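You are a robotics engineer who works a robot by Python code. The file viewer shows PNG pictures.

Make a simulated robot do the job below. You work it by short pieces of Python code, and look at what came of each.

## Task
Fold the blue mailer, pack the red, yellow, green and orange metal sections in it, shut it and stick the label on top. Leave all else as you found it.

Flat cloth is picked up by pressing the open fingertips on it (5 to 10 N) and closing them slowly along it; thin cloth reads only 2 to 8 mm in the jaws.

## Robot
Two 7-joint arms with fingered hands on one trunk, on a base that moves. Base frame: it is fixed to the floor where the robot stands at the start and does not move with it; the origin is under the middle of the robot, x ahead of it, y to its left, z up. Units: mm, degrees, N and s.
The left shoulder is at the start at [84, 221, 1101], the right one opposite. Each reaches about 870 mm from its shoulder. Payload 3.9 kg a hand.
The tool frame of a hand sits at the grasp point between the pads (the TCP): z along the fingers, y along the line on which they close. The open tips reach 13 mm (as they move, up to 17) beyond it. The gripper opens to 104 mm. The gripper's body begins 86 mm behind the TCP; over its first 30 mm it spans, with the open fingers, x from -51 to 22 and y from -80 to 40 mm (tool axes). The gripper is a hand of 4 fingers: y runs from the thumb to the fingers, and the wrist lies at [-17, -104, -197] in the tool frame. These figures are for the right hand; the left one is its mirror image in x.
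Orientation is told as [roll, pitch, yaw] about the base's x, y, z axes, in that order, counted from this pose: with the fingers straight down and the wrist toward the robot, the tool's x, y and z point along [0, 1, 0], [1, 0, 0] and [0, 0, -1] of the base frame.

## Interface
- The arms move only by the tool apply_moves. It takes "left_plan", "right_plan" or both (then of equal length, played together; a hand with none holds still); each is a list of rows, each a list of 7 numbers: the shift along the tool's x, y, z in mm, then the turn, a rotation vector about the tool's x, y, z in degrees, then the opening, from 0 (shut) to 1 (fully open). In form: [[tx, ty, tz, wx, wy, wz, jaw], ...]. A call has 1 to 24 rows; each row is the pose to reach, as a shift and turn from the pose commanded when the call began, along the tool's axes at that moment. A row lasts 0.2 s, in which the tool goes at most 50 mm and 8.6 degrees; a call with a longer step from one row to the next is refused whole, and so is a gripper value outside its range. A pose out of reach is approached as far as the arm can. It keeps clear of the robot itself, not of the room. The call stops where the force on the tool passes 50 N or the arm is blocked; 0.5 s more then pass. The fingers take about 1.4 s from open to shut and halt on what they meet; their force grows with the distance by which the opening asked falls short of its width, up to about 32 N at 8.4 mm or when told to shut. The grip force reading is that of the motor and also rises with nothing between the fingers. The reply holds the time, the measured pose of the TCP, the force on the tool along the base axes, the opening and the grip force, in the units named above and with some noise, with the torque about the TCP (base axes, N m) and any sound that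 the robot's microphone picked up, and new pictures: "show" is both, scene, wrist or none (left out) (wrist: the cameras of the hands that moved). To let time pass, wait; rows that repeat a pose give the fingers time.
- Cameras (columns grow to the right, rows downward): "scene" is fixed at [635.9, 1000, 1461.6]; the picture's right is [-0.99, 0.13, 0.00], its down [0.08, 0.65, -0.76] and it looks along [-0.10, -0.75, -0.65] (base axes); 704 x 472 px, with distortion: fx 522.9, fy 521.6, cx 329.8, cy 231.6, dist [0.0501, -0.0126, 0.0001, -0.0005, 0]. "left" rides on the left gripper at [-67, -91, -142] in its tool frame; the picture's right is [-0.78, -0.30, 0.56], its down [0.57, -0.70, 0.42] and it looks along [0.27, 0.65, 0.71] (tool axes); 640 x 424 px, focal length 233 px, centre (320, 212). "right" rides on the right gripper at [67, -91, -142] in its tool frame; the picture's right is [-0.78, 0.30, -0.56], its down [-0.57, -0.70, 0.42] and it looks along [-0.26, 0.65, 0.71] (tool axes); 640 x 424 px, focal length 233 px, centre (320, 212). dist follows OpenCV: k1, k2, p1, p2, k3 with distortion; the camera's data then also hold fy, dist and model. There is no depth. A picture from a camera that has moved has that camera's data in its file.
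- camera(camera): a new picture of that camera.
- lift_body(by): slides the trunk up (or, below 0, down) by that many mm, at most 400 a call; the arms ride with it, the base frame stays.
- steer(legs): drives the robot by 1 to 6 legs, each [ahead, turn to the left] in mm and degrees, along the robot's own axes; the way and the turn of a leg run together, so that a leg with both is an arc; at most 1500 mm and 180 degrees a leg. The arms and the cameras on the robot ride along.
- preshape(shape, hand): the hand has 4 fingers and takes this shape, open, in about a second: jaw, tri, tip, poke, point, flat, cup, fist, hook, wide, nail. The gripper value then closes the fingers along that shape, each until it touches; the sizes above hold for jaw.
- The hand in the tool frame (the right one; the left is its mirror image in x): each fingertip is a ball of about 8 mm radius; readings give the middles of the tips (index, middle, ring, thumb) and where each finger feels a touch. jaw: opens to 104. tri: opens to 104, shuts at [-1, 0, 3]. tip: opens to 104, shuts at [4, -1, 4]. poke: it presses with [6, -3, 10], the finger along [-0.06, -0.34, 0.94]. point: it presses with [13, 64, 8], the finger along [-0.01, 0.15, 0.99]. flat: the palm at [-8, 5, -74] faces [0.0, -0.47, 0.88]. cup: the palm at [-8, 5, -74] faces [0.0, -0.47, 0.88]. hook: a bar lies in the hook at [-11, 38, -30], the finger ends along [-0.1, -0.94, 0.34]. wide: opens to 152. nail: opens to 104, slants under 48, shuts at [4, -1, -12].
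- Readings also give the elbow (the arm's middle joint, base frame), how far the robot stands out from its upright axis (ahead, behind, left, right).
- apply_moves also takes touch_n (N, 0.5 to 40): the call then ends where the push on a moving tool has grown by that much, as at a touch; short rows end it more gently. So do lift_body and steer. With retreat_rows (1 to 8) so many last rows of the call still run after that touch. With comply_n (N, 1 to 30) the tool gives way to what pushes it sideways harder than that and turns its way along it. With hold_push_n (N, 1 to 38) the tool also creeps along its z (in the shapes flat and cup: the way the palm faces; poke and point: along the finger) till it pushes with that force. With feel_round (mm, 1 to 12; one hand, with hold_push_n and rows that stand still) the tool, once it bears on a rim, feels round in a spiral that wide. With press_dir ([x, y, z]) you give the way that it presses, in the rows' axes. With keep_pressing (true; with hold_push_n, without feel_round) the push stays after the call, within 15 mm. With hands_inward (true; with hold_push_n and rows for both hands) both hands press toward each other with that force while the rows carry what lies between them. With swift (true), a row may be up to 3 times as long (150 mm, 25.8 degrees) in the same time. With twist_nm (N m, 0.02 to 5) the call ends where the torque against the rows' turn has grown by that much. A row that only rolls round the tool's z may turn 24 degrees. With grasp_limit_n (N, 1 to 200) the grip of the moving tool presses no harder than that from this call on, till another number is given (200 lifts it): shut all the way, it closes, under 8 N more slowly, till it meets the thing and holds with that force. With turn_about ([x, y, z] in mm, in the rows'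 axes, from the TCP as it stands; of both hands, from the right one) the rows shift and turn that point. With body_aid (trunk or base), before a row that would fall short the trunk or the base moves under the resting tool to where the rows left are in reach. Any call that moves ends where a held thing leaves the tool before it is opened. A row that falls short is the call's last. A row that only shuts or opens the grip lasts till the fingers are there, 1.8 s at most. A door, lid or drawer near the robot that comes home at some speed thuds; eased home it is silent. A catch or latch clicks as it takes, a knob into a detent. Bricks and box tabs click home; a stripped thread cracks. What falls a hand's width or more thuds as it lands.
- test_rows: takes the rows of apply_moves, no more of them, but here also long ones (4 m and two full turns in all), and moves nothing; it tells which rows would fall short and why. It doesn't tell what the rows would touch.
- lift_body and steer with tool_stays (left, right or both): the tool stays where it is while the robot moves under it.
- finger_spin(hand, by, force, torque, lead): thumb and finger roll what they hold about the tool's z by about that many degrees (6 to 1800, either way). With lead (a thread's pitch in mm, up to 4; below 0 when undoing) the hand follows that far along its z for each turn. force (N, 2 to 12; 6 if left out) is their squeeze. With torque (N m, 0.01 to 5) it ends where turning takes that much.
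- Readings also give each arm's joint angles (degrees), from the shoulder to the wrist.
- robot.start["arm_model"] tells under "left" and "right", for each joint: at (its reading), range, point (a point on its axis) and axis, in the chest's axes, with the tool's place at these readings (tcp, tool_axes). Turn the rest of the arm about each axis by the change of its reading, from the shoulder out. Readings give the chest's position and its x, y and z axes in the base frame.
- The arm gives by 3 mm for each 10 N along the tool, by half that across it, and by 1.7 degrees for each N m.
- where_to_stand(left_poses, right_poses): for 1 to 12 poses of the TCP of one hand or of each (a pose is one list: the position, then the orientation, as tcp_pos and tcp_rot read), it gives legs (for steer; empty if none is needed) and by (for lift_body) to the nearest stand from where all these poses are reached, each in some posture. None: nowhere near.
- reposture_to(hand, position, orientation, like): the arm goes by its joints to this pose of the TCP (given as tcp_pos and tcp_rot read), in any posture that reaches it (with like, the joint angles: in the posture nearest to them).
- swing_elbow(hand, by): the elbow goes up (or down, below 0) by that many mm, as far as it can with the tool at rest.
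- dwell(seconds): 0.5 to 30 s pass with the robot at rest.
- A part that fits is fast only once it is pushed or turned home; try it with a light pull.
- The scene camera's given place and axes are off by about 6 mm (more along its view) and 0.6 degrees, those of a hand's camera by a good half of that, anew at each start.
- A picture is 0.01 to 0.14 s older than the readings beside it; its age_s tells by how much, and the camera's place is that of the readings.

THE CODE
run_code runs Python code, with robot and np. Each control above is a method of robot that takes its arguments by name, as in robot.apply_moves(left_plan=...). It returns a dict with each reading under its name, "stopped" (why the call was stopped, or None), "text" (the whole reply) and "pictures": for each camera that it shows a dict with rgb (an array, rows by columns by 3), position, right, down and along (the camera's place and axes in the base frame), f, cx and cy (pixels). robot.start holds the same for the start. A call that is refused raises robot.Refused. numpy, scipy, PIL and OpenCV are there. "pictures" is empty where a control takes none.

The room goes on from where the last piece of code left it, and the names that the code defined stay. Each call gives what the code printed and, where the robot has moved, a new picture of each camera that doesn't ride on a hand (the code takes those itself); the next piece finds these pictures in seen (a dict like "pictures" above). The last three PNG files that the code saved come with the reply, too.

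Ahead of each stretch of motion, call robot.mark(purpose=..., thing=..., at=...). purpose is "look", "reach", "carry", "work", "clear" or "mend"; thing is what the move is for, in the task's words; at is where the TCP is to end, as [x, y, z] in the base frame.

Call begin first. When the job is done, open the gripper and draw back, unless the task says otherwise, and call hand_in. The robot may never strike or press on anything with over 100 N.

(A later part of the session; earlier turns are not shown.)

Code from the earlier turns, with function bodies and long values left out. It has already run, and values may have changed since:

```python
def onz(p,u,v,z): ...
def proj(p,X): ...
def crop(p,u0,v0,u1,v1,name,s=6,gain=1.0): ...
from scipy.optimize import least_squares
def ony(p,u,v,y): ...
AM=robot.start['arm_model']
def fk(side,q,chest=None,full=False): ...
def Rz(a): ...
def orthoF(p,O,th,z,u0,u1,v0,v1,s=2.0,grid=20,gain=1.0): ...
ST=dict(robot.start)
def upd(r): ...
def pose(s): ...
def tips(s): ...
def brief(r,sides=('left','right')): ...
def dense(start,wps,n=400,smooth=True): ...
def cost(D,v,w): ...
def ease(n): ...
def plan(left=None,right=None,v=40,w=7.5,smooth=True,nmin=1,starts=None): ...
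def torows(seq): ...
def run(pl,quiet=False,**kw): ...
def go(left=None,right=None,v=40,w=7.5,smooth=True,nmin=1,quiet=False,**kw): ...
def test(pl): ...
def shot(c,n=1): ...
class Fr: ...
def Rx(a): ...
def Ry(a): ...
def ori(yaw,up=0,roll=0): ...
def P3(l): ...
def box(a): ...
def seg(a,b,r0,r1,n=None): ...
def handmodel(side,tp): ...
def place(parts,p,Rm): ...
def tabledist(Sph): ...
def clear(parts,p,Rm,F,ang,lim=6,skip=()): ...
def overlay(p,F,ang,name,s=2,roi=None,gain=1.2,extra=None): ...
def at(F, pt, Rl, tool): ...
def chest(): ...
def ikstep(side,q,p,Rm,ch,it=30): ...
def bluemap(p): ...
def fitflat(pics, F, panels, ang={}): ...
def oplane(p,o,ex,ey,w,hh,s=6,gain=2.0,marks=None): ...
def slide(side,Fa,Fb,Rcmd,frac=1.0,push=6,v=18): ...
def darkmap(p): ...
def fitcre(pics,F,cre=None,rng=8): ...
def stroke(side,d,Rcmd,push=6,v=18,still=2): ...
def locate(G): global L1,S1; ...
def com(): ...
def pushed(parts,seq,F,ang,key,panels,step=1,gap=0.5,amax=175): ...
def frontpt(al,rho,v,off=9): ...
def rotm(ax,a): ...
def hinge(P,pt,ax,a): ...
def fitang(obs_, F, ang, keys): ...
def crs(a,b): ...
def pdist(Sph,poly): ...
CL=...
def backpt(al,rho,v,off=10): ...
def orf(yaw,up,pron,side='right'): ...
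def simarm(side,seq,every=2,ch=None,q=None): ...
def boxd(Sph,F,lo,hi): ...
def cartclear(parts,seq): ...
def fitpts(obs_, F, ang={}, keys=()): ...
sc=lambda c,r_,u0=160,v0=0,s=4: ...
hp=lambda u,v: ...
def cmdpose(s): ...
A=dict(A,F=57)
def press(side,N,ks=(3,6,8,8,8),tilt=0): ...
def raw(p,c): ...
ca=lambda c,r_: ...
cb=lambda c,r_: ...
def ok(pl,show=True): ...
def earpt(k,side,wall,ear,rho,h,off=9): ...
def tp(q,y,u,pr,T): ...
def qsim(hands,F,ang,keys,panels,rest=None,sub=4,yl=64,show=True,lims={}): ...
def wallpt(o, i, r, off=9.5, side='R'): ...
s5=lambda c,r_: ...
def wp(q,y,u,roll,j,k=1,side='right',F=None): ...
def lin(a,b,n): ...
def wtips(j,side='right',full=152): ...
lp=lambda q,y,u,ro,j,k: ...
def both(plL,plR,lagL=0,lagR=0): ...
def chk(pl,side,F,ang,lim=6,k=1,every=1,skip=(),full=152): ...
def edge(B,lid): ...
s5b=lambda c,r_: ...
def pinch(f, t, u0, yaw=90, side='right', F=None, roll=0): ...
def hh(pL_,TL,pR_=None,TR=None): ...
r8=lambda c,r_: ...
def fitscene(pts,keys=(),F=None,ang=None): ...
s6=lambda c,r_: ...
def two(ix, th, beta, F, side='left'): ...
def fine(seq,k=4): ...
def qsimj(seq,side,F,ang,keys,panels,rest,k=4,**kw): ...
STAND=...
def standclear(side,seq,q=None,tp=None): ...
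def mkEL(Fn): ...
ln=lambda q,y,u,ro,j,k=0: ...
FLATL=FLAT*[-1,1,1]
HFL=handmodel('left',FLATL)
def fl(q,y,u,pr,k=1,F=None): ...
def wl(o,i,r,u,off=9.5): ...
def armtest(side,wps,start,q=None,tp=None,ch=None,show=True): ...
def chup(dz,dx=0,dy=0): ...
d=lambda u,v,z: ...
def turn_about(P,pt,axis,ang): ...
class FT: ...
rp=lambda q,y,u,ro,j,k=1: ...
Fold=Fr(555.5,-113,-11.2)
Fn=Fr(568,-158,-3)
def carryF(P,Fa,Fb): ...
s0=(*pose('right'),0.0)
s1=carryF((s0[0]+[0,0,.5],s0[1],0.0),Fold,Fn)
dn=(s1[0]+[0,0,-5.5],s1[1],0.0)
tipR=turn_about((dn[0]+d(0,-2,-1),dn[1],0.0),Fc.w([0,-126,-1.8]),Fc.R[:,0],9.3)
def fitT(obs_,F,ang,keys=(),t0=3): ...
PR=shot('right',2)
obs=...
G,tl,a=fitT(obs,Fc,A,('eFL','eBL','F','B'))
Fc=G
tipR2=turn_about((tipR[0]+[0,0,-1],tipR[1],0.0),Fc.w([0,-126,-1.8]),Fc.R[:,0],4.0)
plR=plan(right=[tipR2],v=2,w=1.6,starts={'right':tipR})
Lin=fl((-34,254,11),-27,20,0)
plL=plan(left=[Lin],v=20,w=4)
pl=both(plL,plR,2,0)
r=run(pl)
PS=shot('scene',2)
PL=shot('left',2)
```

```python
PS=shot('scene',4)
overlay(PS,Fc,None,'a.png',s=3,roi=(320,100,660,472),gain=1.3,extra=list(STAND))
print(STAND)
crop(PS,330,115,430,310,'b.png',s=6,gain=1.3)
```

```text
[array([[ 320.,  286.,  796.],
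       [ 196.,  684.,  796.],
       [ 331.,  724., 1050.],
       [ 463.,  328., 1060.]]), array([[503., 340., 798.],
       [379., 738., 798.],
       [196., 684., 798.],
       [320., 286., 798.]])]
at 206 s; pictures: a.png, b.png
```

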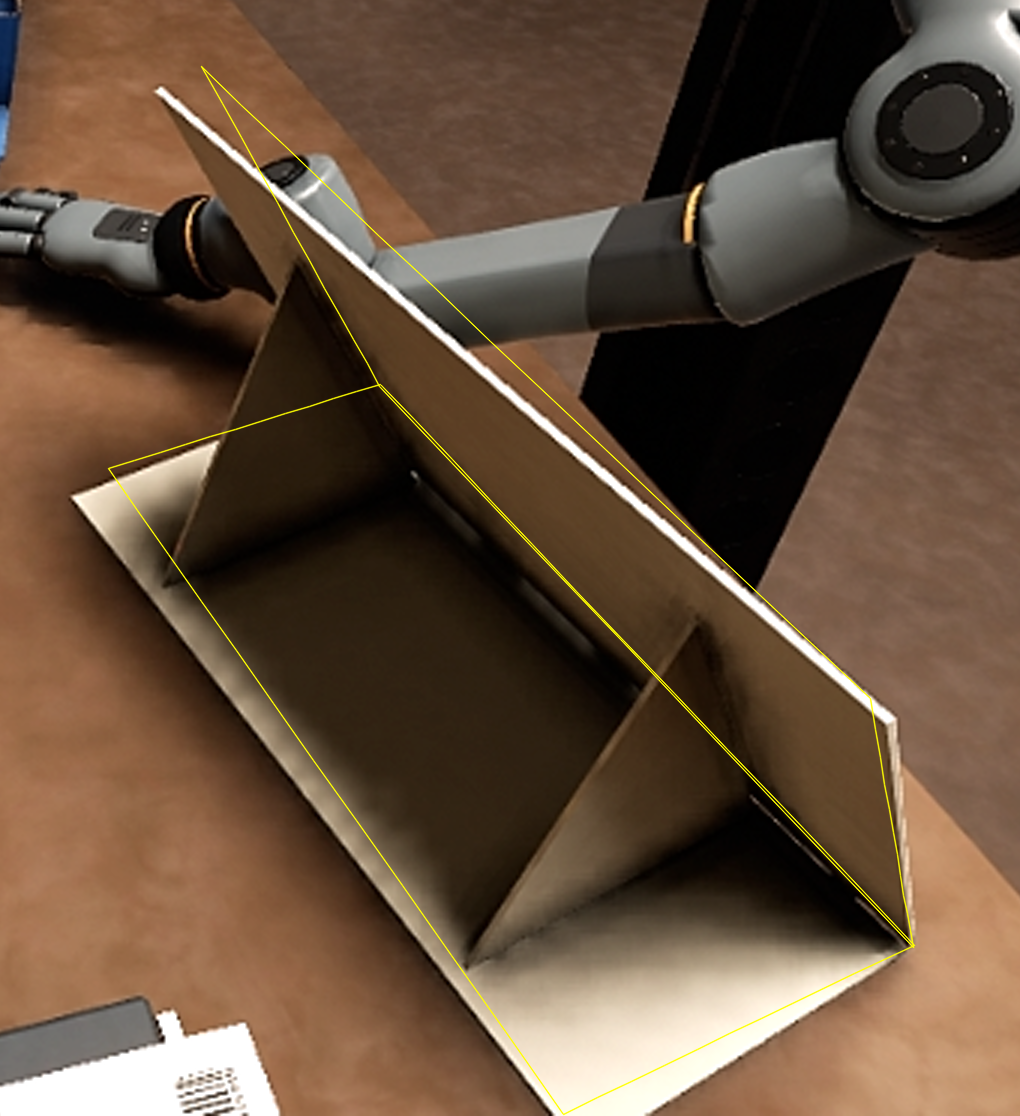

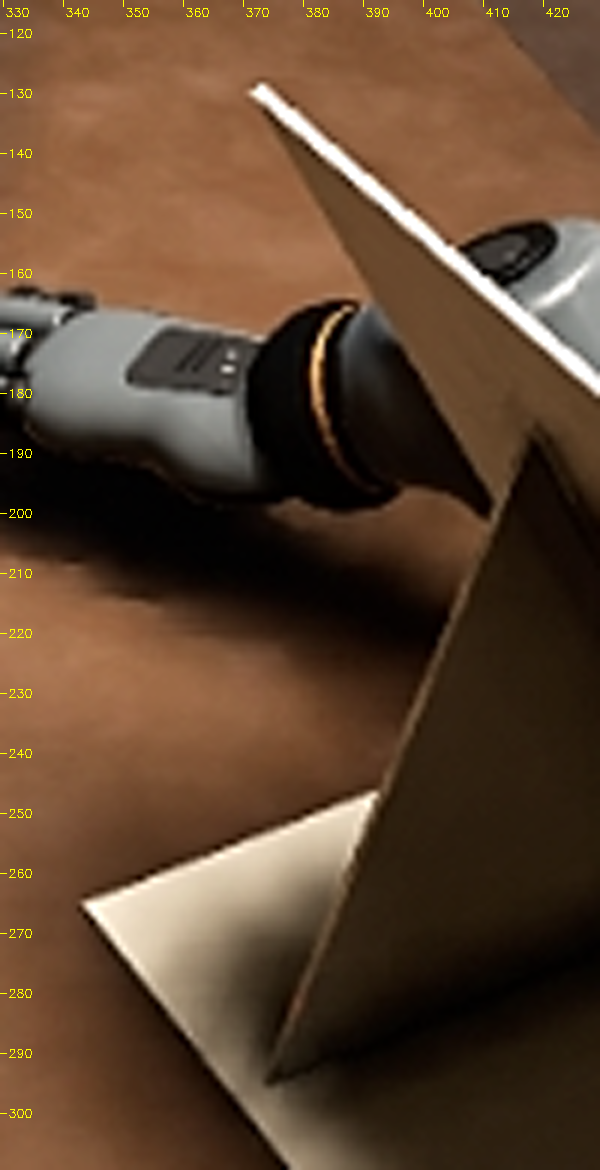

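```python
c1=onz(PS,343.2,265.2,798);c2=onz(PS,320+913/3,100+946/3,798);t1=onz(PS,372,129.5,1060);t2=onz(PS,320+893/3,100+720/3,1050)
print(c1.round(),c2.round(),t1.round(),t2.round())
STAND0=[s.copy() for s in STAND]
a0=np.arctan2(*(STAND0[1][0]-STAND0[1][2])[[1,0]]);a1=np.arctan2(*(c1-c2)[[1,0]]);da=np.degrees(a1-a0);print('turn',da)
mv=lambda P:(P-STAND0[1][2])@Rz(da).T+[c2[0],c2[1],798]
STAND=[mv(s) for s in STAND0];print([s.round().tolist() for s in STAND]);print('centre shift',(STAND[1].mean(0)-STAND0[1].mean(0)).round())
q=ST['left_joint angles'];t,Rt,pts,axs=fk('left',q,chest(),True);print(pts.round())
for nm,S_ in (('upper',seg(pts[2],pts[3],60,62)),('fore',seg(pts[3],pts[5],58,50)),('wr',seg(pts[5],pts[6],55,50)),('hand',np.concatenate(list(place(HFL,*pose('left')).values())))):
    dd=pdist(S_,STAND[0]);print(nm,dd.min().round(),S_[dd.argmin()].round())
PR=shot('right',3);crop(PR,200,0,400,150,'a.png',s=6,gain=1.4)
```

```text
[529. 361. 798.] [197. 685. 798.] [ 489.  347. 1060.] [ 328.  733. 1050.]
turn 3.9044742806657253
[[[347.0, 296.0, 796.0], [197.0, 685.0, 796.0], [329.0, 734.0, 1050.0], [487.0, 348.0, 1060.0]], [[526.0, 363.0, 798.0], [376.0, 751.0, 798.0], [197.0, 685.0, 798.0], [347.0, 296.0, 798.0]]]
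centre shift [12. 12.  0.]
[[  69.  154. 1244.]
 [  72.  224. 1244.]
 [  83.  291. 1191.]
 [ 128.  432. 1050.]
 [ 202.  396.  972.]
 [ 378.  251.  899.]
 [ 416.  224.  869.]]
upper 197.0 [ 128.  432. 1050.   62.]
fore 14.0 [367. 259. 906.  50.]
wr 11.0 [378. 251. 899.  55.]
hand 22.0 [379. 251. 903.  45.]
at 206 s; pictures: a.png
```

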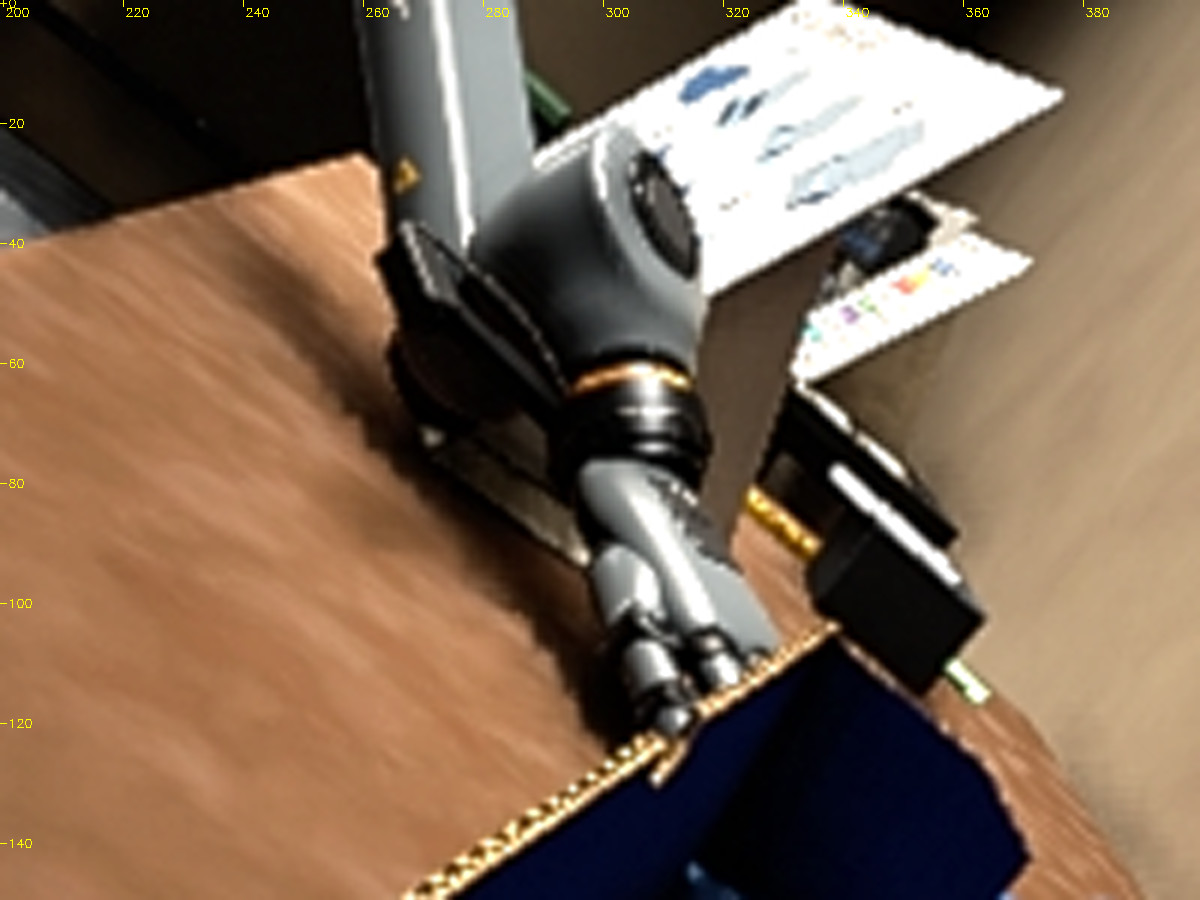

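```python
un=(*pinch((-110,42),(-131,42),-9,92,'right',Fc,2)[:2],0.0)
st1=rp((3,-88,40),91,3,3,.3);st2=rp((3,-56,26),90,1,4,.64);st3=rp((3,-50,11),90,0,4,.68)
pl0=plan(right=[un],v=4,w=2.6,starts={'right':tipR2});pl1=plan(right=[(*un[:2],.2)],nmin=2,starts={'right':un});pl2=plan(right=[st1,st2,st3],v=8,w=2,starts={'right':(*un[:2],.2)})
plR={'right':pl0['right']+pl1['right'][1:]+pl2['right'][1:]}
chk(plR,'right',Fc,A,lim=6);print(Fc.l(un[0]),Fc.l(st3[0]),ok(plR))
```

```text
0 j0.00 [   1. -121.   38.] [  -8. -139.   35.] index-eFR:-8 index-oR:-8 index-sR:-10 index-iR:-10 middle-eFR:1 middle-eBR:-2 middle-oR:-7 middle-sR:-3 middle-iR:-8 ring-eBR:-7 ring-oR:-6 ring-sR:-4 ring-iR:-8
1 j0.00 [   1. -121.   39.] [  -8. -138.   36.] index-eFR:-8 index-oR:-7 index-sR:-8 index-iR:-9 middle-eFR:1 middle-eBR:-2 middle-oR:-6 middle-sR:-2 middle-iR:-8 ring-eBR:-6 ring-oR:-5 ring-sR:-3 ring-iR:-8
2 j0.00 [   1. -119.   39.] [  -8. -136.   37.] index-eFR:-8 index-oR:-7 index-sR:-5 index-iR:-8 middle-eFR:2 middle-eBR:-2 middle-oR:-4 middle-sR:1 middle-iR:-8 ring-eBR:-5 ring-oR:-4 ring-sR:-1 ring-iR:-8 thumb-oR:5
3 j0.00 [   1. -117.   40.] [  -8. -134.   38.] index-eFR:-6 index-oR:-5 index-sR:-2 index-iR:-8 middle-eFR:2 middle-eBR:-1 middle-oR:-3 middle-sR:4 middle-iR:-7 ring-eBR:-3 ring-oR:-2 ring-sR:2 ring-iR:-7 thumb-eFR:4 thumb-oR:3
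4 j0.00 [   2. -116.   40.] [  -9. -133.   39.] index-eFR:-4 index-oR:-3 index-sR:2 index-iR:-8 middle-eFR:3 middle-eBR:-0 middle-oR:-1 middle-iR:-8 ring-eBR:-2 ring-oR:-1 ring-sR:4 ring-iR:-8 thumb-eFR:3 thumb-oR:2
5 j0.00 [   2. -114.   41.] [  -9. -131.   41.] index-eFR:-2 index-oR:-1 index-sR:4 index-iR:-8 middle-eFR:4 middle-eBR:1 middle-oR:0 middle-iR:-7 ring-eBR:-0 ring-oR:1 ring-iR:-6 thumb-eFR:1 thumb-oR:-0
6 j0.00 [   2. -113.   41.] [  -9. -129.   42.] index-eFR:-0 index-oR:1 index-iR:-6 middle-eFR:5 middle-eBR:2 middle-oR:2 middle-iR:-5 ring-eBR:1 ring-oR:2 ring-iR:-5 thumb-eFR:-1 thumb-oR:-2 thumb-iR:5
7 j0.00 [   2. -112.   41.] [  -9. -129.   42.] index-eFR:0 index-oR:2 index-iR:-6 middle-eFR:6 middle-eBR:3 middle-oR:3 middle-iR:-4 ring-eBR:2 ring-oR:3 ring-iR:-4 thumb-eFR:-2 thumb-oR:-3 thumb-iR:4
8 j0.10 [   2. -104.   42.] [  -8. -136.   42.] index-iR:2 middle-iR:3 ring-iR:4 thumb-oR:5
9 j0.20 [  1. -97.  42.] [  -8. -144.   41.] 
10 j0.24 [  2. -93.  42.] [  -8. -146.   40.] 
11 j0.33 [  3. -85.  39.] [  -7. -152.   38.] 
12 j0.46 [  3. -73.  34.] [  -7. -159.   34.] 
13 j0.59 [  3. -61.  29.] [  -8. -166.   29.] 
14 j0.65 [  3. -54.  22.] [  -8. -169.   23.] 
15 j0.67 [  3. -51.  15.] [  -8. -169.   17.] 
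16 j0.68 [  3. -50.  11.] [  -8. -169.   13.] index-base:5 middle-table:5 middle-base:3 ring-base:5
[  -8.9 -120.8   45.2] [  -8.  -109.7   15.8] True
at 206 s; pictures: scene
```

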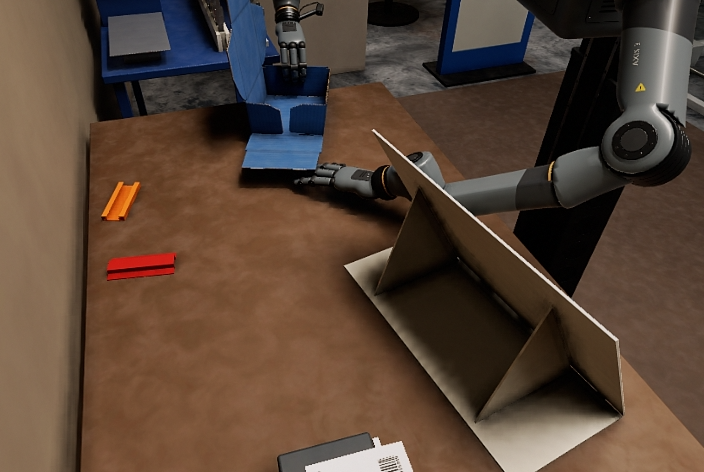

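```python
robot.mark(purpose='reach',thing='blue mailer: floor, to hold it down',at=st3[0].round().tolist())
r=run(plR);assert not r['stopped'];print(Fc.l(tips('right')).round(1))
r=press('right',22,ks=(3,5,6,6,6));print(Fc.l(tips('right')).round(1))
PS=shot('scene',2);PR=shot('right',2)
overlay(PS,Fc,dict(A,oL=14),'a.png',s=5,roi=(220,0,480,220),gain=1.1)
overlay(PR,Fc,dict(A,oL=14),'b.png',s=2,gain=1.5)
```

```text
t 210.7 stopped: None
  right [553.6, -270.0, 814.6] [4.0, -0.2, 81.1] F [-0.4, 0.2, 0.6] M [0.02, -0.01, -0.01] w 100.8 gf 0.0 elb [258.5, -436.8, 1166.4] q [46.6, 61.2, -63.8, 77.5, 117.3, -56.9, -73.2]
  * left_touch : [None, [10.6, 98.5, -40.9], None, None]
  * right joints allow a turn about the tool's z of : [30.0, -120.0]
[[ -20.8  -55.6   13.5]
 [   2.   -53.2   12.2]
 [  25.2  -55.4   14.1]
 [  -8.7 -167.1   14.8]]
t 212.2 stopped: None
  right [555.0, -268.9, 805.5] [2.9, -2.7, 81.4] F [-5.4, -2.4, 21.6] M [1.3, -0.49, 0.22] w 105.5 gf 0.1 elb [258.6, -432.8, 1151.9] q [45.0, 59.0, -61.7, 73.9, 119.0, -57.3, -77.8]
  * left_mean force : [0.42, 0.59, -1.24]
  * left_touch : [None, [10.0, 100.2, -36.7], None, None]
  * right_mean force : [-3.88, -2.47, 19.62]
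  * right_still pressing with : 22
  * right_touch : [None, [-16.6, 63.4, 10.6], None, None]
  * right joints allow a turn about the tool's z of : [30.0, -60.0]
[[ -20.   -48.9    7.3]
 [   3.1  -47.     7. ]
 [  27.3  -48.8    7.4]
 [  -6.9 -168.4    3.6]]
at 212 s; pictures: scene, a.png, b.png
```

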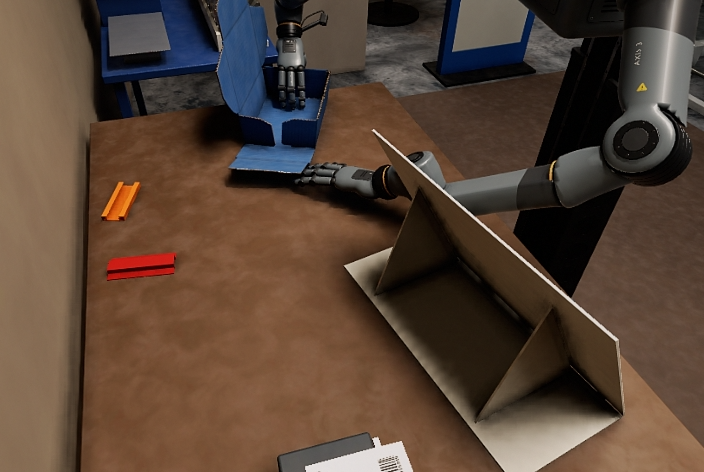

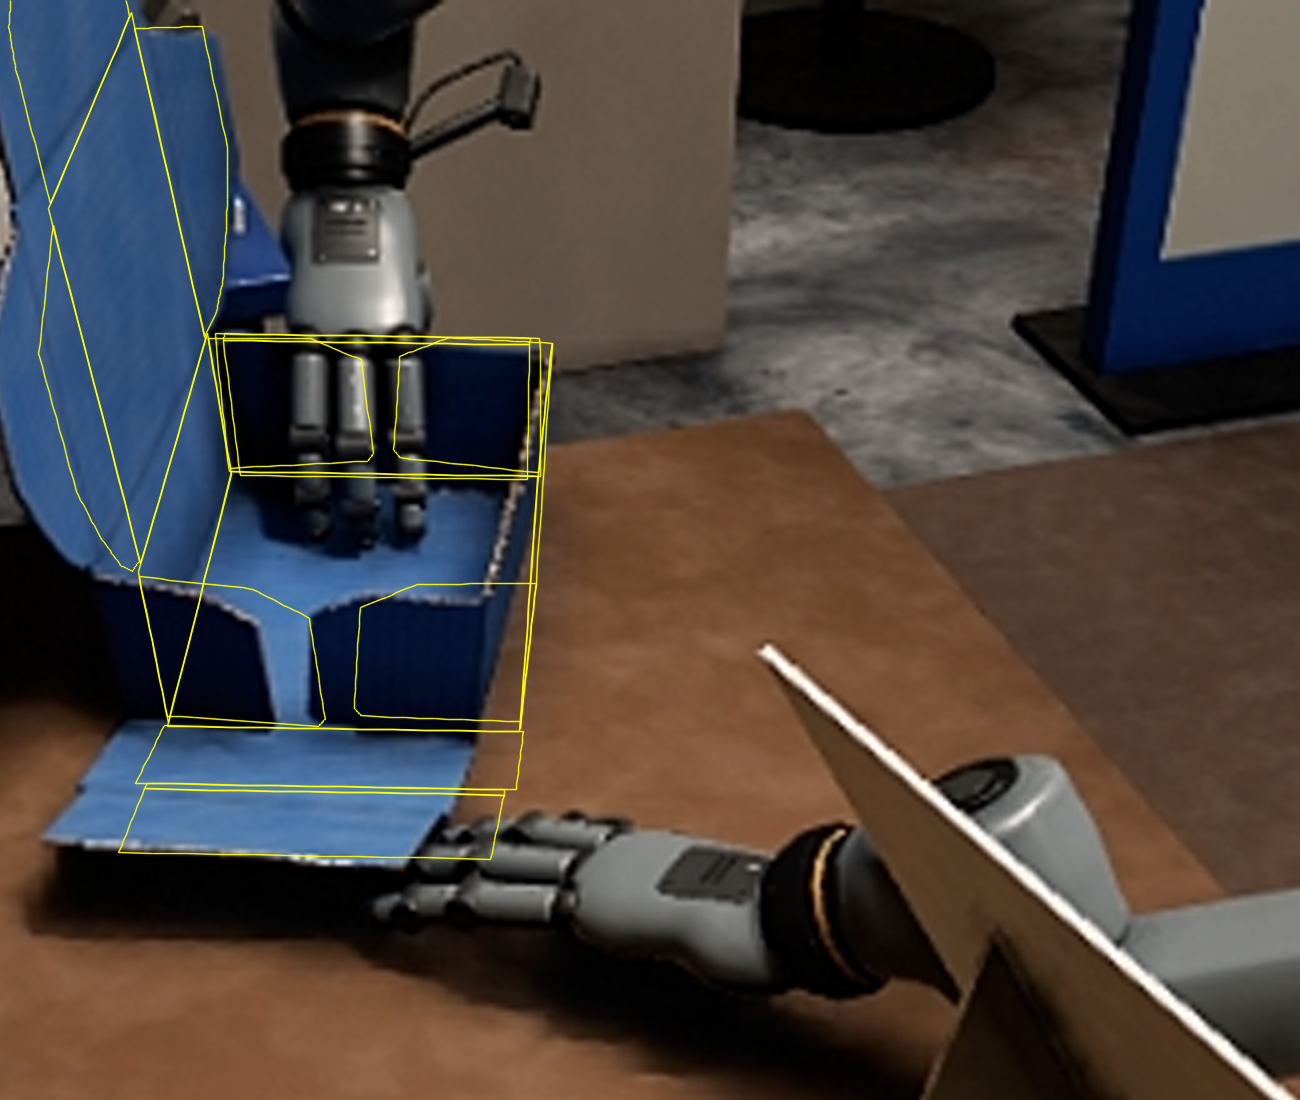

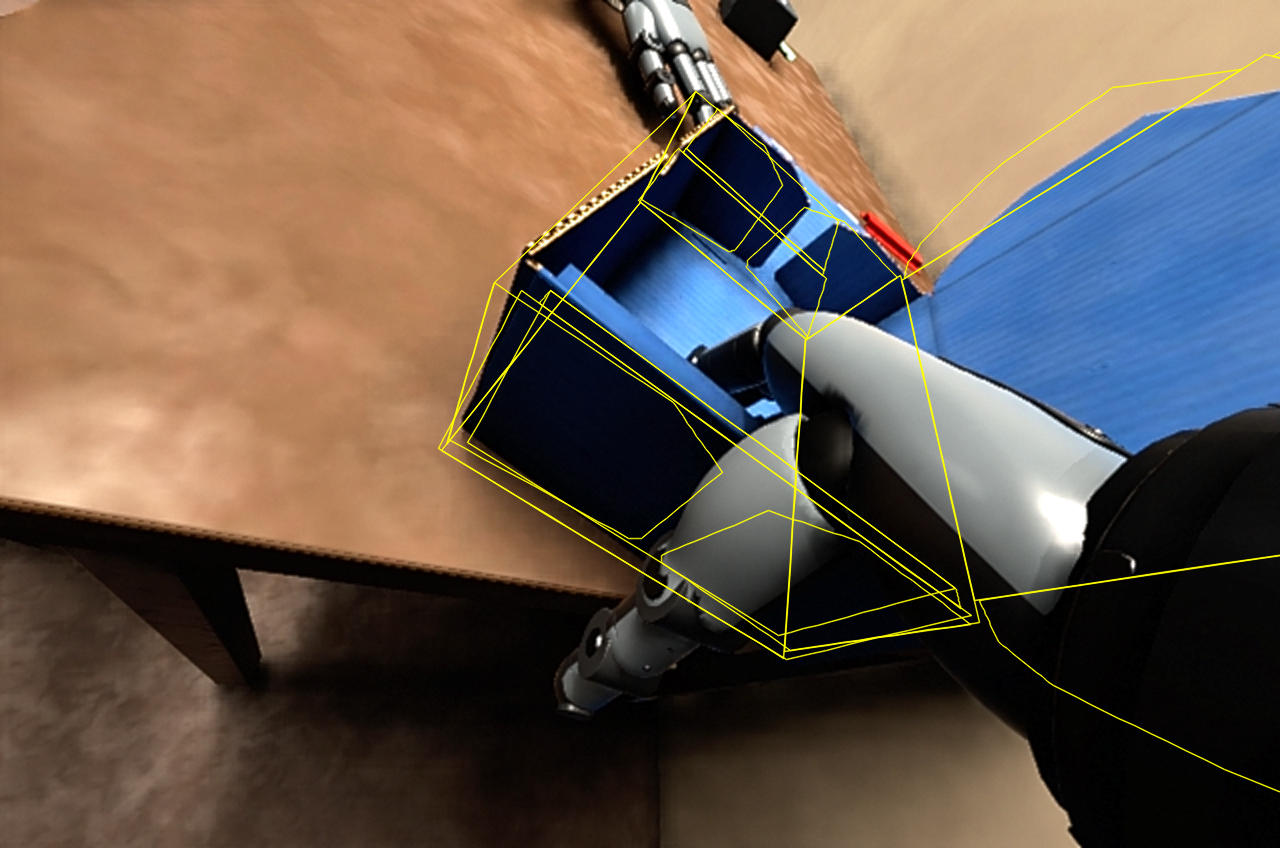

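```python
PL=shot('left',2)
obs=[(PS,('iL',2),*s5b(44,836)),(PS,('iL',1),*s5b(409,860)),(PS,(-83,124.5,0),*s5b(477,738)),(PS,(83,124.5,0),*s5b(124,724)),
(PS,('eFL',5),*s5b(487,598)),(PS,('eFL',3),*s5b(313,612)),(PS,('eBL',3),*s5b(260,620)),(PS,('eBL',5),*s5b(92,573)),(PS,('F',1),*s5b(546,352)),(PR,('F',1),*hp(527,251)),(PR,('F',2),*hp(734,108)),(PR,(-83,-126,-1.8),*hp(461,430))]
G,a=fitscene(obs,('eFL','eBL','F','B','oL'),F=Fr(590,-160,-14),ang=dict(A,oL=14))
overlay(PS,G,a,'a.png',s=5,roi=(220,0,480,220),gain=1.1);overlay(PL,G,a,'b.png',s=2,gain=1.3)
print(G.l(tips('right')).round(1),G.l(tips('left')).round(1));print(CL)
```

```text
[ 591.3 -157.   797.8] -13.2 {'eFL': np.float64(85.2), 'eBL': np.float64(80.7), 'F': np.float64(83.6), 'B': np.float64(85.2), 'oL': np.float64(16.5)} [-1.   0.1  0.1 -0.1  0.   1.9 -0.7  0.5  0.6  0.3 -0.  -0.   0.   0.  -0.   0.8  0.5  0.9 -0.2  4.2 -4.8  0.9 -0.2 -1. ]
[[ -26.6  -58.8    7.3]
 [  -3.7  -55.2    7. ]
 [  20.5  -55.1    7.4]
 [  -4.6 -176.9    3.6]] [[ -85.   224.2   13.1]
 [ -65.1  244.2   12. ]
 [ -63.1  274.1   13.7]
 [-135.8  217.9   22. ]]
{'F': 200, 'B': 200, 'lid': 600, 'T': 218, 'eFR': 70, 'eFL': 70, 'eBR': 70, 'eBL': 70, 'dR': 300, 'dL': 150, 'oR': 300, 'oL': 163, 'iR': 150, 'iL': 80}
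at 212 s; pictures: a.png, b.png
```

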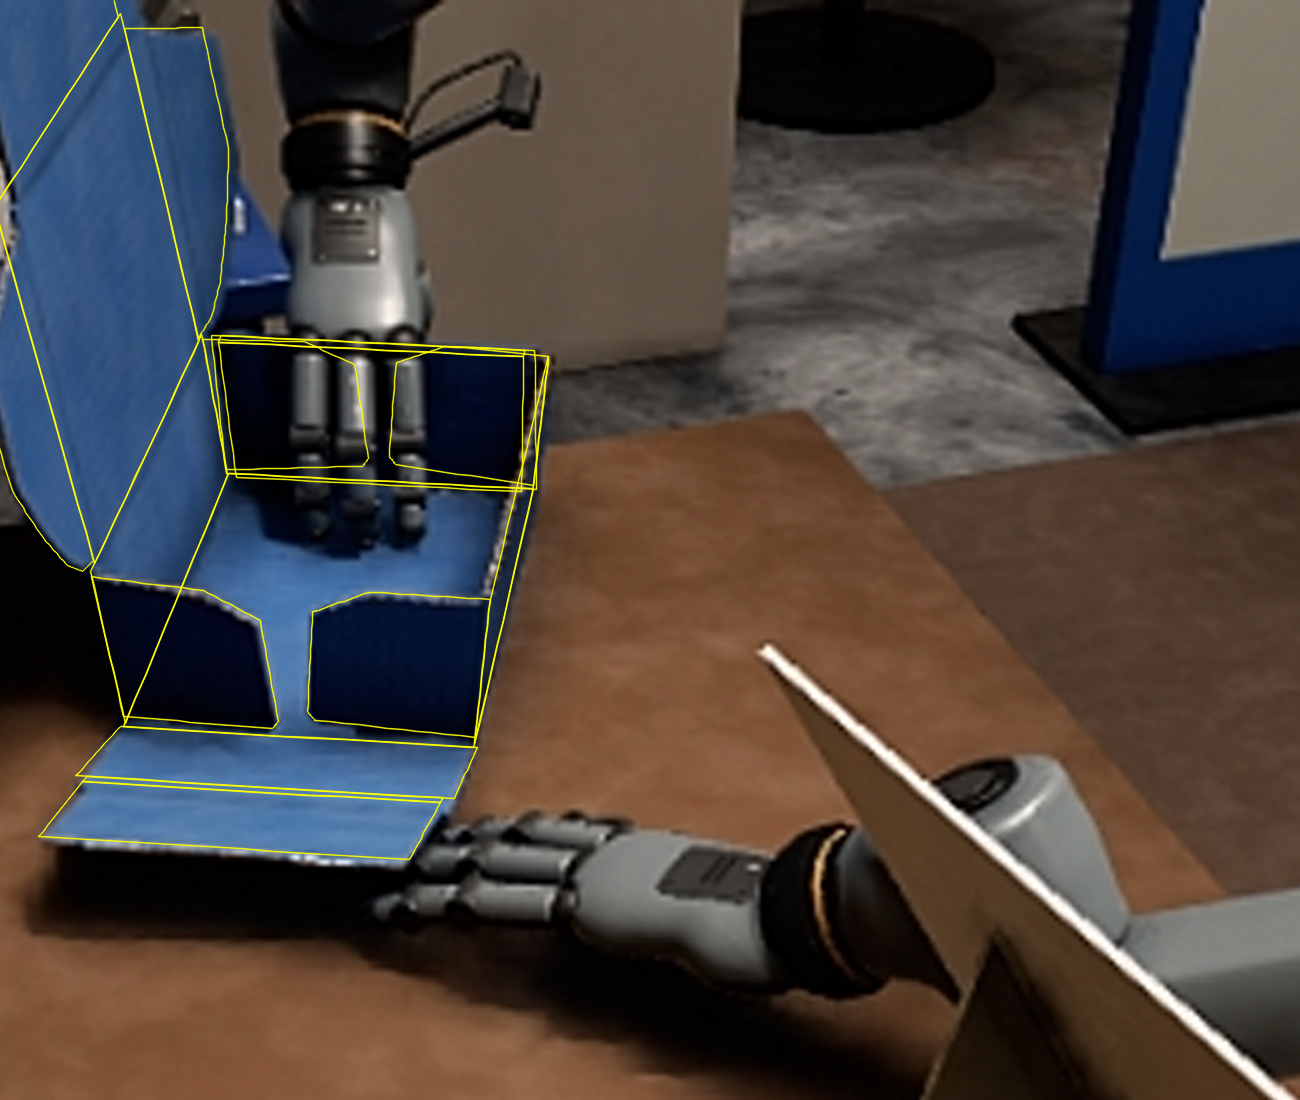

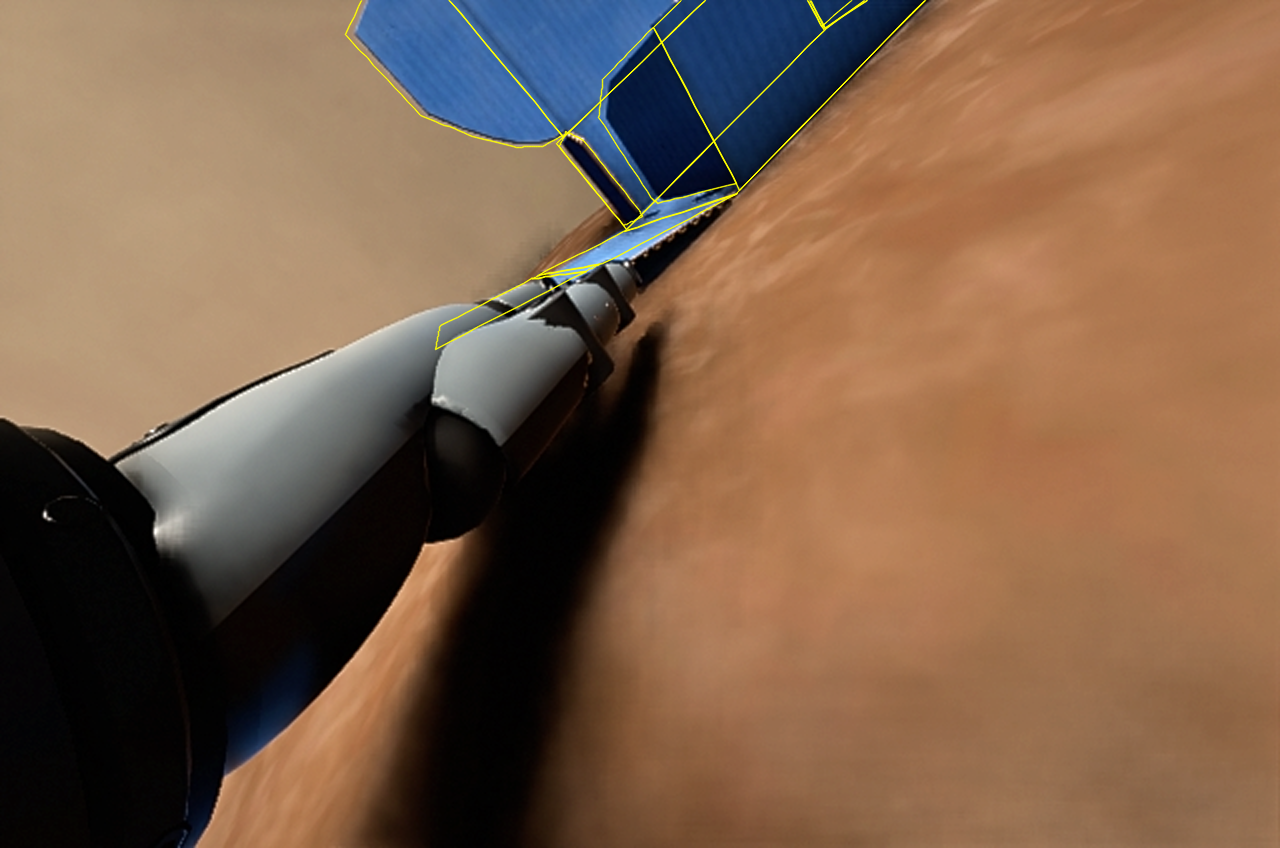

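```python
Fc=G;A.update(a)
def armS(side,pts): return np.r_[seg(pts[2],pts[3],62,66),seg(pts[3],pts[5],60,55),seg(pts[5],pts[6],66,55)]
def standgap(side,seq,tp=None,q=None,ch=None,out=False):
    q=ST[side+'_joint angles'] if q is None else q;o=[];E=[]
    for p,Rm,j in seq:
        q,e,pts=ikstep(side,q,p,Rm,ch or chest());E.append(e)
        S_=np.r_[np.concatenate(list(place(handmodel(side,wtips(j,side) if tp is None else tp),p,Rm).values())),armS(side,pts)]
        o.append(int(min(pdist(S_,P_).min() for P_ in STAND)))
    return (o,q,pts,max(E)) if out else o
pL0=(*pose('left'),1.0)
W=[fl((-48,236,22),-21,20,0),fl(wl(30,0,36,-28),-20,20,0),fl(wl(50,0,42,-15),-25,18,0),fl(wl(70,0,48,-8),-35,15,0),fl(wl(90,0,52,-5),-48,12,0),fl(wl(90,25,54,-3),-56,5,0),fl(wl(90,55,54,0),-63,-4,0),fl(wl(90,80,54,3),-68,-12,0)]
pl=plan(left=W,v=18,w=4)
o,q,pts,e=standgap('left',pl['left'],FLATL,out=True);print(o,q.round(),pts[3].round(),e)
a2,rest=qsim([(HFL,pl['left'])],Fc,dict(A,iL=0),['oL','iL','eFL','eBL'],['oL','iL','sL','eFL','eBL','F','dL'],rest=dict(oL=0,iL=0,eFL=85,eBL=80),lims={'oL':(-5,91),'iL':(-20,185)})
for yw in(90,80):
    pl2=plan(left=[pinch((62,85),(140,50),5,yw,'left'),pinch((110,50),(131,50),5,yw,'left')],starts={'left':W[-1]})
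    o,q2,pts,e=standgap('left',pl2['left'],None,q,out=True);print(yw,o,q2.round(),pts[3].round(),pts[5].round(),e)
print(AM['left']['range'])
```

```text
[0, 6, 17, 25, 31, 35, 39, 43, 45, 48, 50, 53, 56, 60, 73, 87, 103, 120, 138, 154, 170, 181, 185] [ 102.   31. -136.   73.   -7.   32.  102.] [ 370.  252. 1321.] 0.1552957393176037
1 oL=15 iL=2 eFL=85 eBL=80 | 0index-iL 0middle-iL | tab 8 
2 oL=22 iL=12 eFL=85 eBL=80 | 0index-iL | tab 15 
3 oL=28 iL=18 eFL=85 eBL=80 | 0index-iL | tab 28 
4 oL=31 iL=25 eFL=85 eBL=80 | 0index-iL | tab 43 
5 oL=40 iL=18 eFL=85 eBL=80 | 0index-iL | tab 58 
6 oL=48 iL=14 eFL=85 eBL=80 | 0index-iL | tab 73 
7 oL=57 iL=7 eFL=85 eBL=80 | 0index-iL | tab 87 
8 oL=68 iL=-5 eFL=85 eBL=80 | 0index-iL | tab 99 
9 oL=73 iL=0 eFL=85 eBL=80 | 0index-iL | tab 111 
10 oL=85 iL=-14 eFL=85 eBL=80 | 0index-iL | tab 118 
11 oL=66 iL=43 eFL=85 eBL=80 | 0index-iL | tab 123 
12 oL=67 iL=51 eFL=85 eBL=80 | 0index-iL | tab 127 
13 oL=67 iL=56 eFL=85 eBL=80 | 0index-iL | tab 131 
14 oL=67 iL=60 eFL=85 eBL=80 | 0index-iL | tab 132 
15 oL=63 iL=68 eFL=85 eBL=80 | 0middle-iL | tab 133 
22 oL=21 iL=5 eFL=85 eBL=80 |  | tab 96 
90 [185, 179, 166, 148, 132, 122, 125, 136, 148, 153, 156, 156] [  76.    6. -147.   16.   26.   68.   68.] [ 353.  176. 1152.] [ 667.   72. 1040.] 67.79243013149764
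80 [185, 178, 163, 140, 120, 105, 98, 108, 120, 129, 133] [  79.   18. -122.   37.    1.   50.   77.] [ 367.  222. 1187.] [ 647.   78. 1038.] 0.15529573931760288
[[-66.0, 170.0], [-23.0, 147.0], [-147.0, 147.0], [2.0, 144.0], [-164.0, 164.0], [-115.0, 115.0], [-172.0, 172.0]]
at 212 s; pictures: none, as the robot has not moved
```

```python
W=[fl((-66,216,22),-19,20,0,0),fl(wl(30,10,26,-48),-18,20,0,0),fl(wl(50,12,30,-34),-23,18,0,0),fl(wl(70,14,34,-26),-33,15,0,0),fl(wl(88,14,38,-22),-45,12,0,0)]
pl=plan(left=W,v=17,w=4)
o,q,pts,e=standgap('left',pl['left'],FLATL,out=True);print(o,q.round(),pts[3].round(),e)
assert min(np.diff(o[:4]))>0 and min(o[4:])>28
for i,(p,Rm,j) in enumerate(pl['left']): print(i,Fc.l(p+FLATL@Rm.T)[[0,1,3]].round().tolist(),clear(HFL,p,Rm,Fc,A,8,skip=('oL','iL','sL')))
assert ok(pl)
robot.mark(purpose='work',thing='blue mailer: left side wall',at=W[-1][0].round().tolist())
r=run(pl);print(Fc.l(tips('left')).round(1),r['right_ft_force'])
PS=shot('scene',2);PL=shot('left',2)
overlay(PS,Fc,dict(A,oL=88,iL=14),'a.png',s=4,roi=(200,0,520,260),gain=1.1,extra=STAND[:1])
overlay(PL,Fc,dict(A,oL=88,iL=14),'b.png',s=2,gain=1.3)
```

```text
[0, 6, 20, 25, 27, 30, 34, 40, 42, 44, 47, 48, 50, 53, 54] [  71.   59. -107.   95.   -5.    3.   85.] [ 306.  407. 1229.] 0.15209490665764808
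Traceback (most recent call last):
  File "code144", line 4, in <module>
    assert min(np.diff(o[:4]))>0 and min(o[4:])>28
           ^^^^^^^^^^^^^^^^^^^^^^^^^^^^^^^^^^^^^^^
AssertionError
at 212 s; pictures: none, as the robot has not moved
```

```python
assert min(np.diff(o))>0
for i,(p,Rm,j) in enumerate(pl['left']): print(i,Fc.l(p+FLATL@Rm.T)[[0,1,3]].round().tolist(),clear(HFL,p,Rm,Fc,A,8,skip=('oL','iL','sL')))
assert ok(pl)
robot.mark(purpose='work',thing='blue mailer: left side wall',at=W[-1][0].round().tolist())
r=run(pl);print(Fc.l(tips('left')).round(1),r['right_ft_force'])
PS=shot('scene',2);PL=shot('left',2)
overlay(PS,Fc,dict(A,oL=88,iL=14),'a.png',s=4,roi=(200,0,520,260),gain=1.1,extra=STAND[:1])
overlay(PL,Fc,dict(A,oL=88,iL=14),'b.png',s=2,gain=1.3)
```

```text
0 [[-85.0, 223.0, 14.0], [-64.0, 245.0, 12.0], [-136.0, 219.0, 21.0]] index-table:8 middle-table:6 ring-table:7
1 [[-80.0, 220.0, 15.0], [-59.0, 242.0, 14.0], [-131.0, 215.0, 22.0]] middle-table:8
2 [[-69.0, 216.0, 20.0], [-49.0, 238.0, 18.0], [-120.0, 209.0, 27.0]] 
3 [[-58.0, 219.0, 32.0], [-39.0, 242.0, 30.0], [-109.0, 212.0, 39.0]] 
4 [[-51.0, 223.0, 46.0], [-31.0, 246.0, 45.0], [-101.0, 215.0, 53.0]] 
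5 [[-45.0, 221.0, 61.0], [-25.0, 244.0, 59.0], [-95.0, 215.0, 68.0]] 
6 [[-40.0, 213.0, 73.0], [-19.0, 235.0, 72.0], [-90.0, 208.0, 82.0]] 
7 [[-35.0, 203.0, 86.0], [-14.0, 224.0, 84.0], [-85.0, 199.0, 94.0]] 
8 [[-31.0, 191.0, 96.0], [-9.0, 211.0, 94.0], [-82.0, 190.0, 106.0]] 
9 [[-29.0, 178.0, 106.0], [-5.0, 197.0, 104.0], [-79.0, 180.0, 116.0]] 
10 [[-26.0, 164.0, 114.0], [-1.0, 182.0, 111.0], [-76.0, 170.0, 125.0]] 
11 [[-25.0, 153.0, 118.0], [1.0, 168.0, 115.0], [-74.0, 161.0, 130.0]] 
12 [[-23.0, 141.0, 121.0], [3.0, 155.0, 119.0], [-72.0, 152.0, 134.0]] 
13 [[-22.0, 132.0, 123.0], [5.0, 145.0, 120.0], [-70.0, 146.0, 137.0]] 
14 [[-22.0, 128.0, 124.0], [5.0, 140.0, 121.0], [-69.0, 143.0, 138.0]] 
t 216.2 stopped: None
  left [566.1, 56.3, 874.6] [0.2, -11.8, -58.3] F [1.0, 1.2, 0.2] M [-0.07, 0.02, 0.06] w 96.0 gf 0.1 elb [309.7, 405.1, 1223.3] q [70.1, 57.8, -106.0, 94.4, -5.8, 2.9, 85.1]
  * left_touch : [[-22.5, 104.8, -27.4], None, None, None]
  * right_still pressing with : 22
  * right_touch : [None, [-16.3, 62.8, 12.4], None, None]
  * left joints allow a turn about the tool's z of : [310.0, -170.0]
[[-22.9 127.1 125.8]
 [  2.5 141.2 112.7]
 [ 17.5 165.6 120.5]
 [-70.1 140.5 134.8]] [0.9, -0.9, 21.5]
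at 216 s; pictures: scene, a.png, b.png
```

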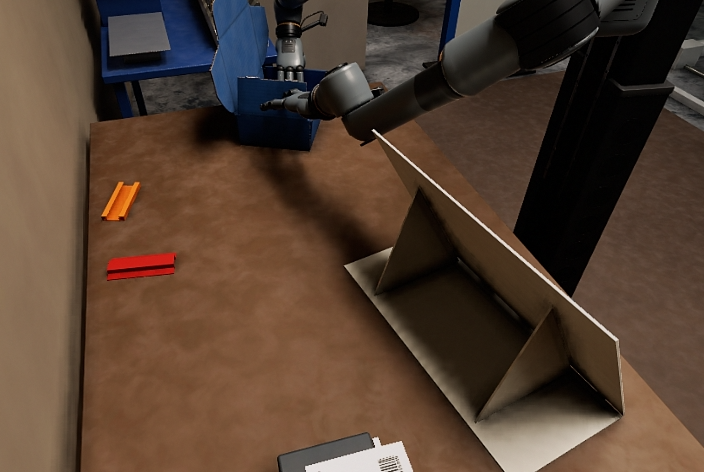

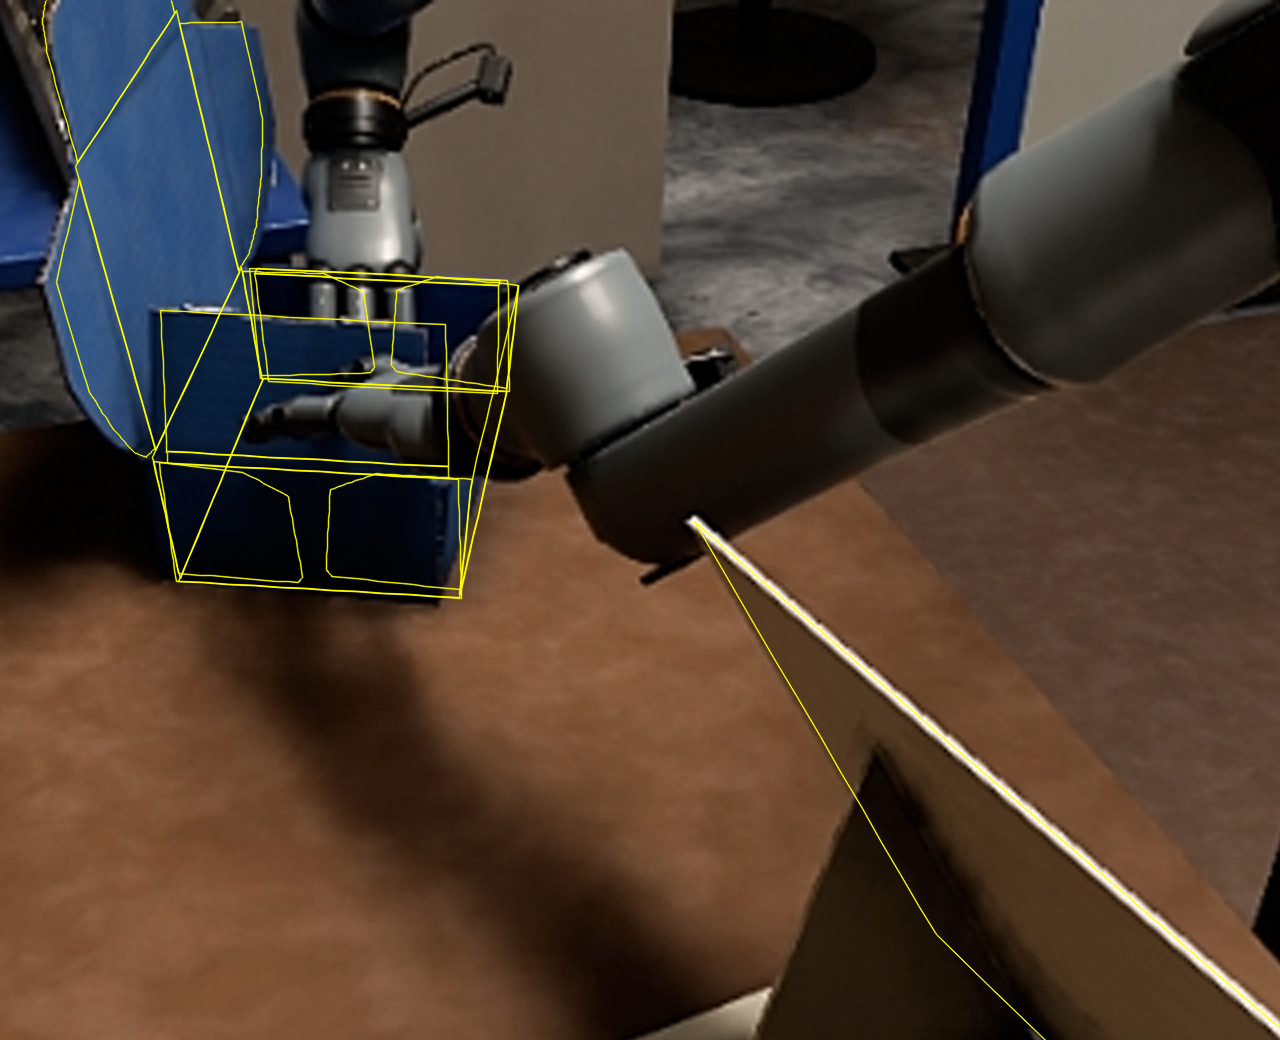

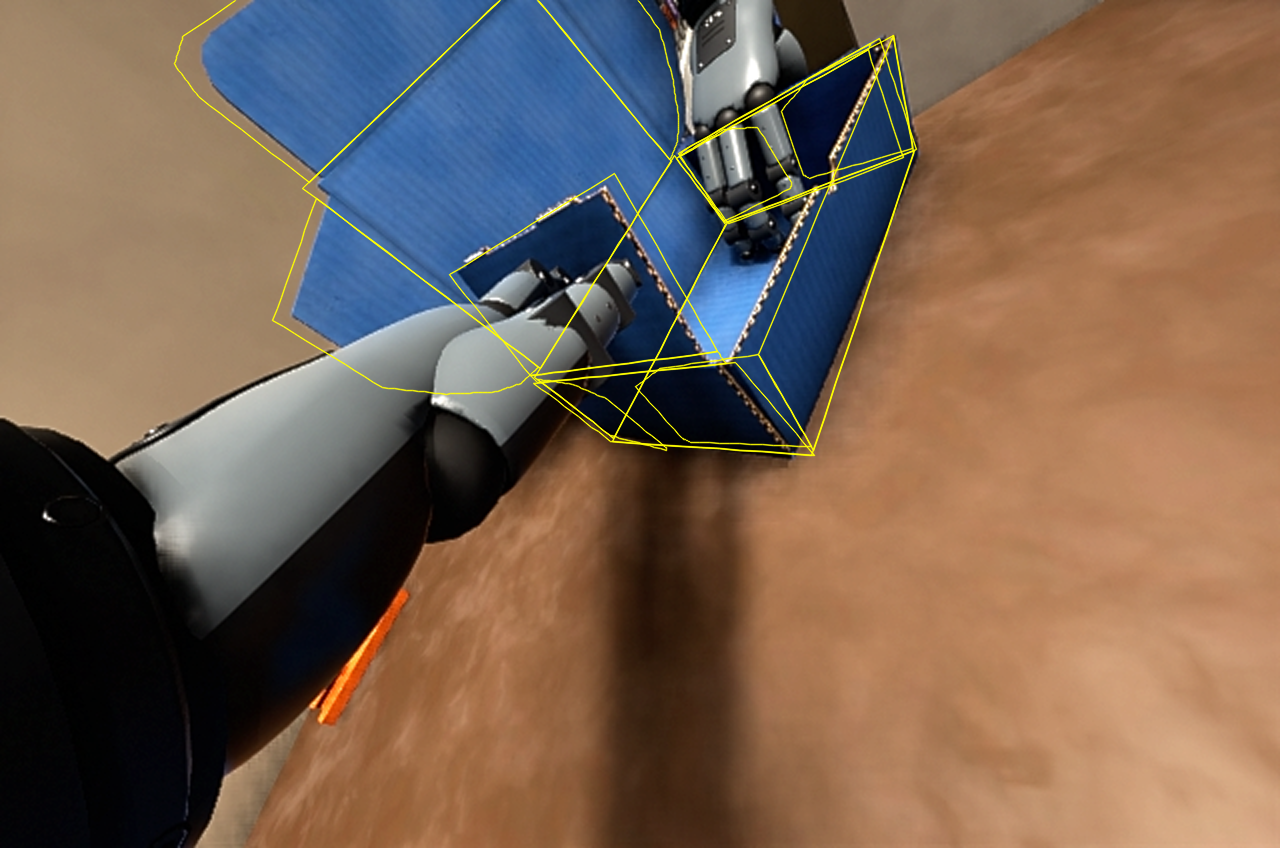

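```python
PR=shot('right',2);s4=lambda c,r_:(200+c/4-.5,r_/4-.5)
obs=[(PL,('iL',1),*hp(604,190)),(PL,('F',2),*hp(731,360)),(PL,('F',1),*hp(893,37)),(PL,(-83,-124.5,-1.8),*hp(915,152)),(PL,(-83,126,-1.8),*hp(791,458)),(PL,(81.5,-115,0),*hp(727,223)),
(PS,('iL',1),*s4(426,326)),(PS,('iL',2),*s4(150,309)),(PS,(-83,126,-1.8),*s4(440,604)),(PS,(83,126,-1.8),*s4(163,580)),(PL,('lid',2),*hp(317,182))]
G,a=fitscene(obs,('oL','iL','F','lid'),ang=dict(A,oL=88,iL=14,eFL=90,eBL=90))
overlay(PL,G,a,'a.png',s=2,gain=1.3);overlay(PR,G,a,'b.png',s=2,gain=1.5)
print(ST['stands out'])
Fc=G;A.update(a)
for yw in(70,75,80,85):
    W=[fl(wl(90,45,50,-18),-55,4,0,0),fl(wl(90,75,55,-15),-yw+6,-5,0,0)]
    pl=plan(left=W+[pinch((72,99),(135,58),0,yw,'left'),pinch((110,45),(131,45),0,yw,'left')],v=25,w=6)
    o,q,pts,e=standgap('left',pl['left'],None,out=True);print(yw,ok(pl),min(o),q.round(),pts[3].round(),round(e))
```

```text
[ 596.1 -161.6  797.8] -16.3 {'oL': np.float64(82.1), 'iL': np.float64(28.5), 'F': np.float64(83.9), 'lid': np.float64(-1.9)} [ 0.1 -0.1  0.1 -0.5 -0.2 -0.2  1.5 -0.   0.3  0.4 -0.4 -0.1 -0.4  0.6 -1.1 -0.4 -0.2 -0.6 -1.2 -0.9 -2.9  0. ]
[659.0, 235.0, 486.0, 498.0]
70 True 53 [  79.   20. -122.   42.    3.   42.   81.] [ 370.  228. 1192.] 0
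75 True 53 [  78.   16. -124.   35.    4.   49.   78.] [ 367.  214. 1181.] 0
80 True 53 [  83.    9. -147.   31.   31.   56.   68.] [ 367.  186. 1188.] 22
left hand would fall short: row 14, 15, 16, 17, 18, 19, 20, 21 (row 14: joint 3 at its end (1 is at the shoulder); short by 7.0 mm and 5.0 degrees; another posture of the arm reaches the last pose; with body_aid the robot looks for a place from which the rows are in reach)
85 False 53 [  77.    5. -147.   17.   34.   65.   68.] [ 354.  172. 1156.] 82
at 216 s; pictures: scene, a.png, b.png
```

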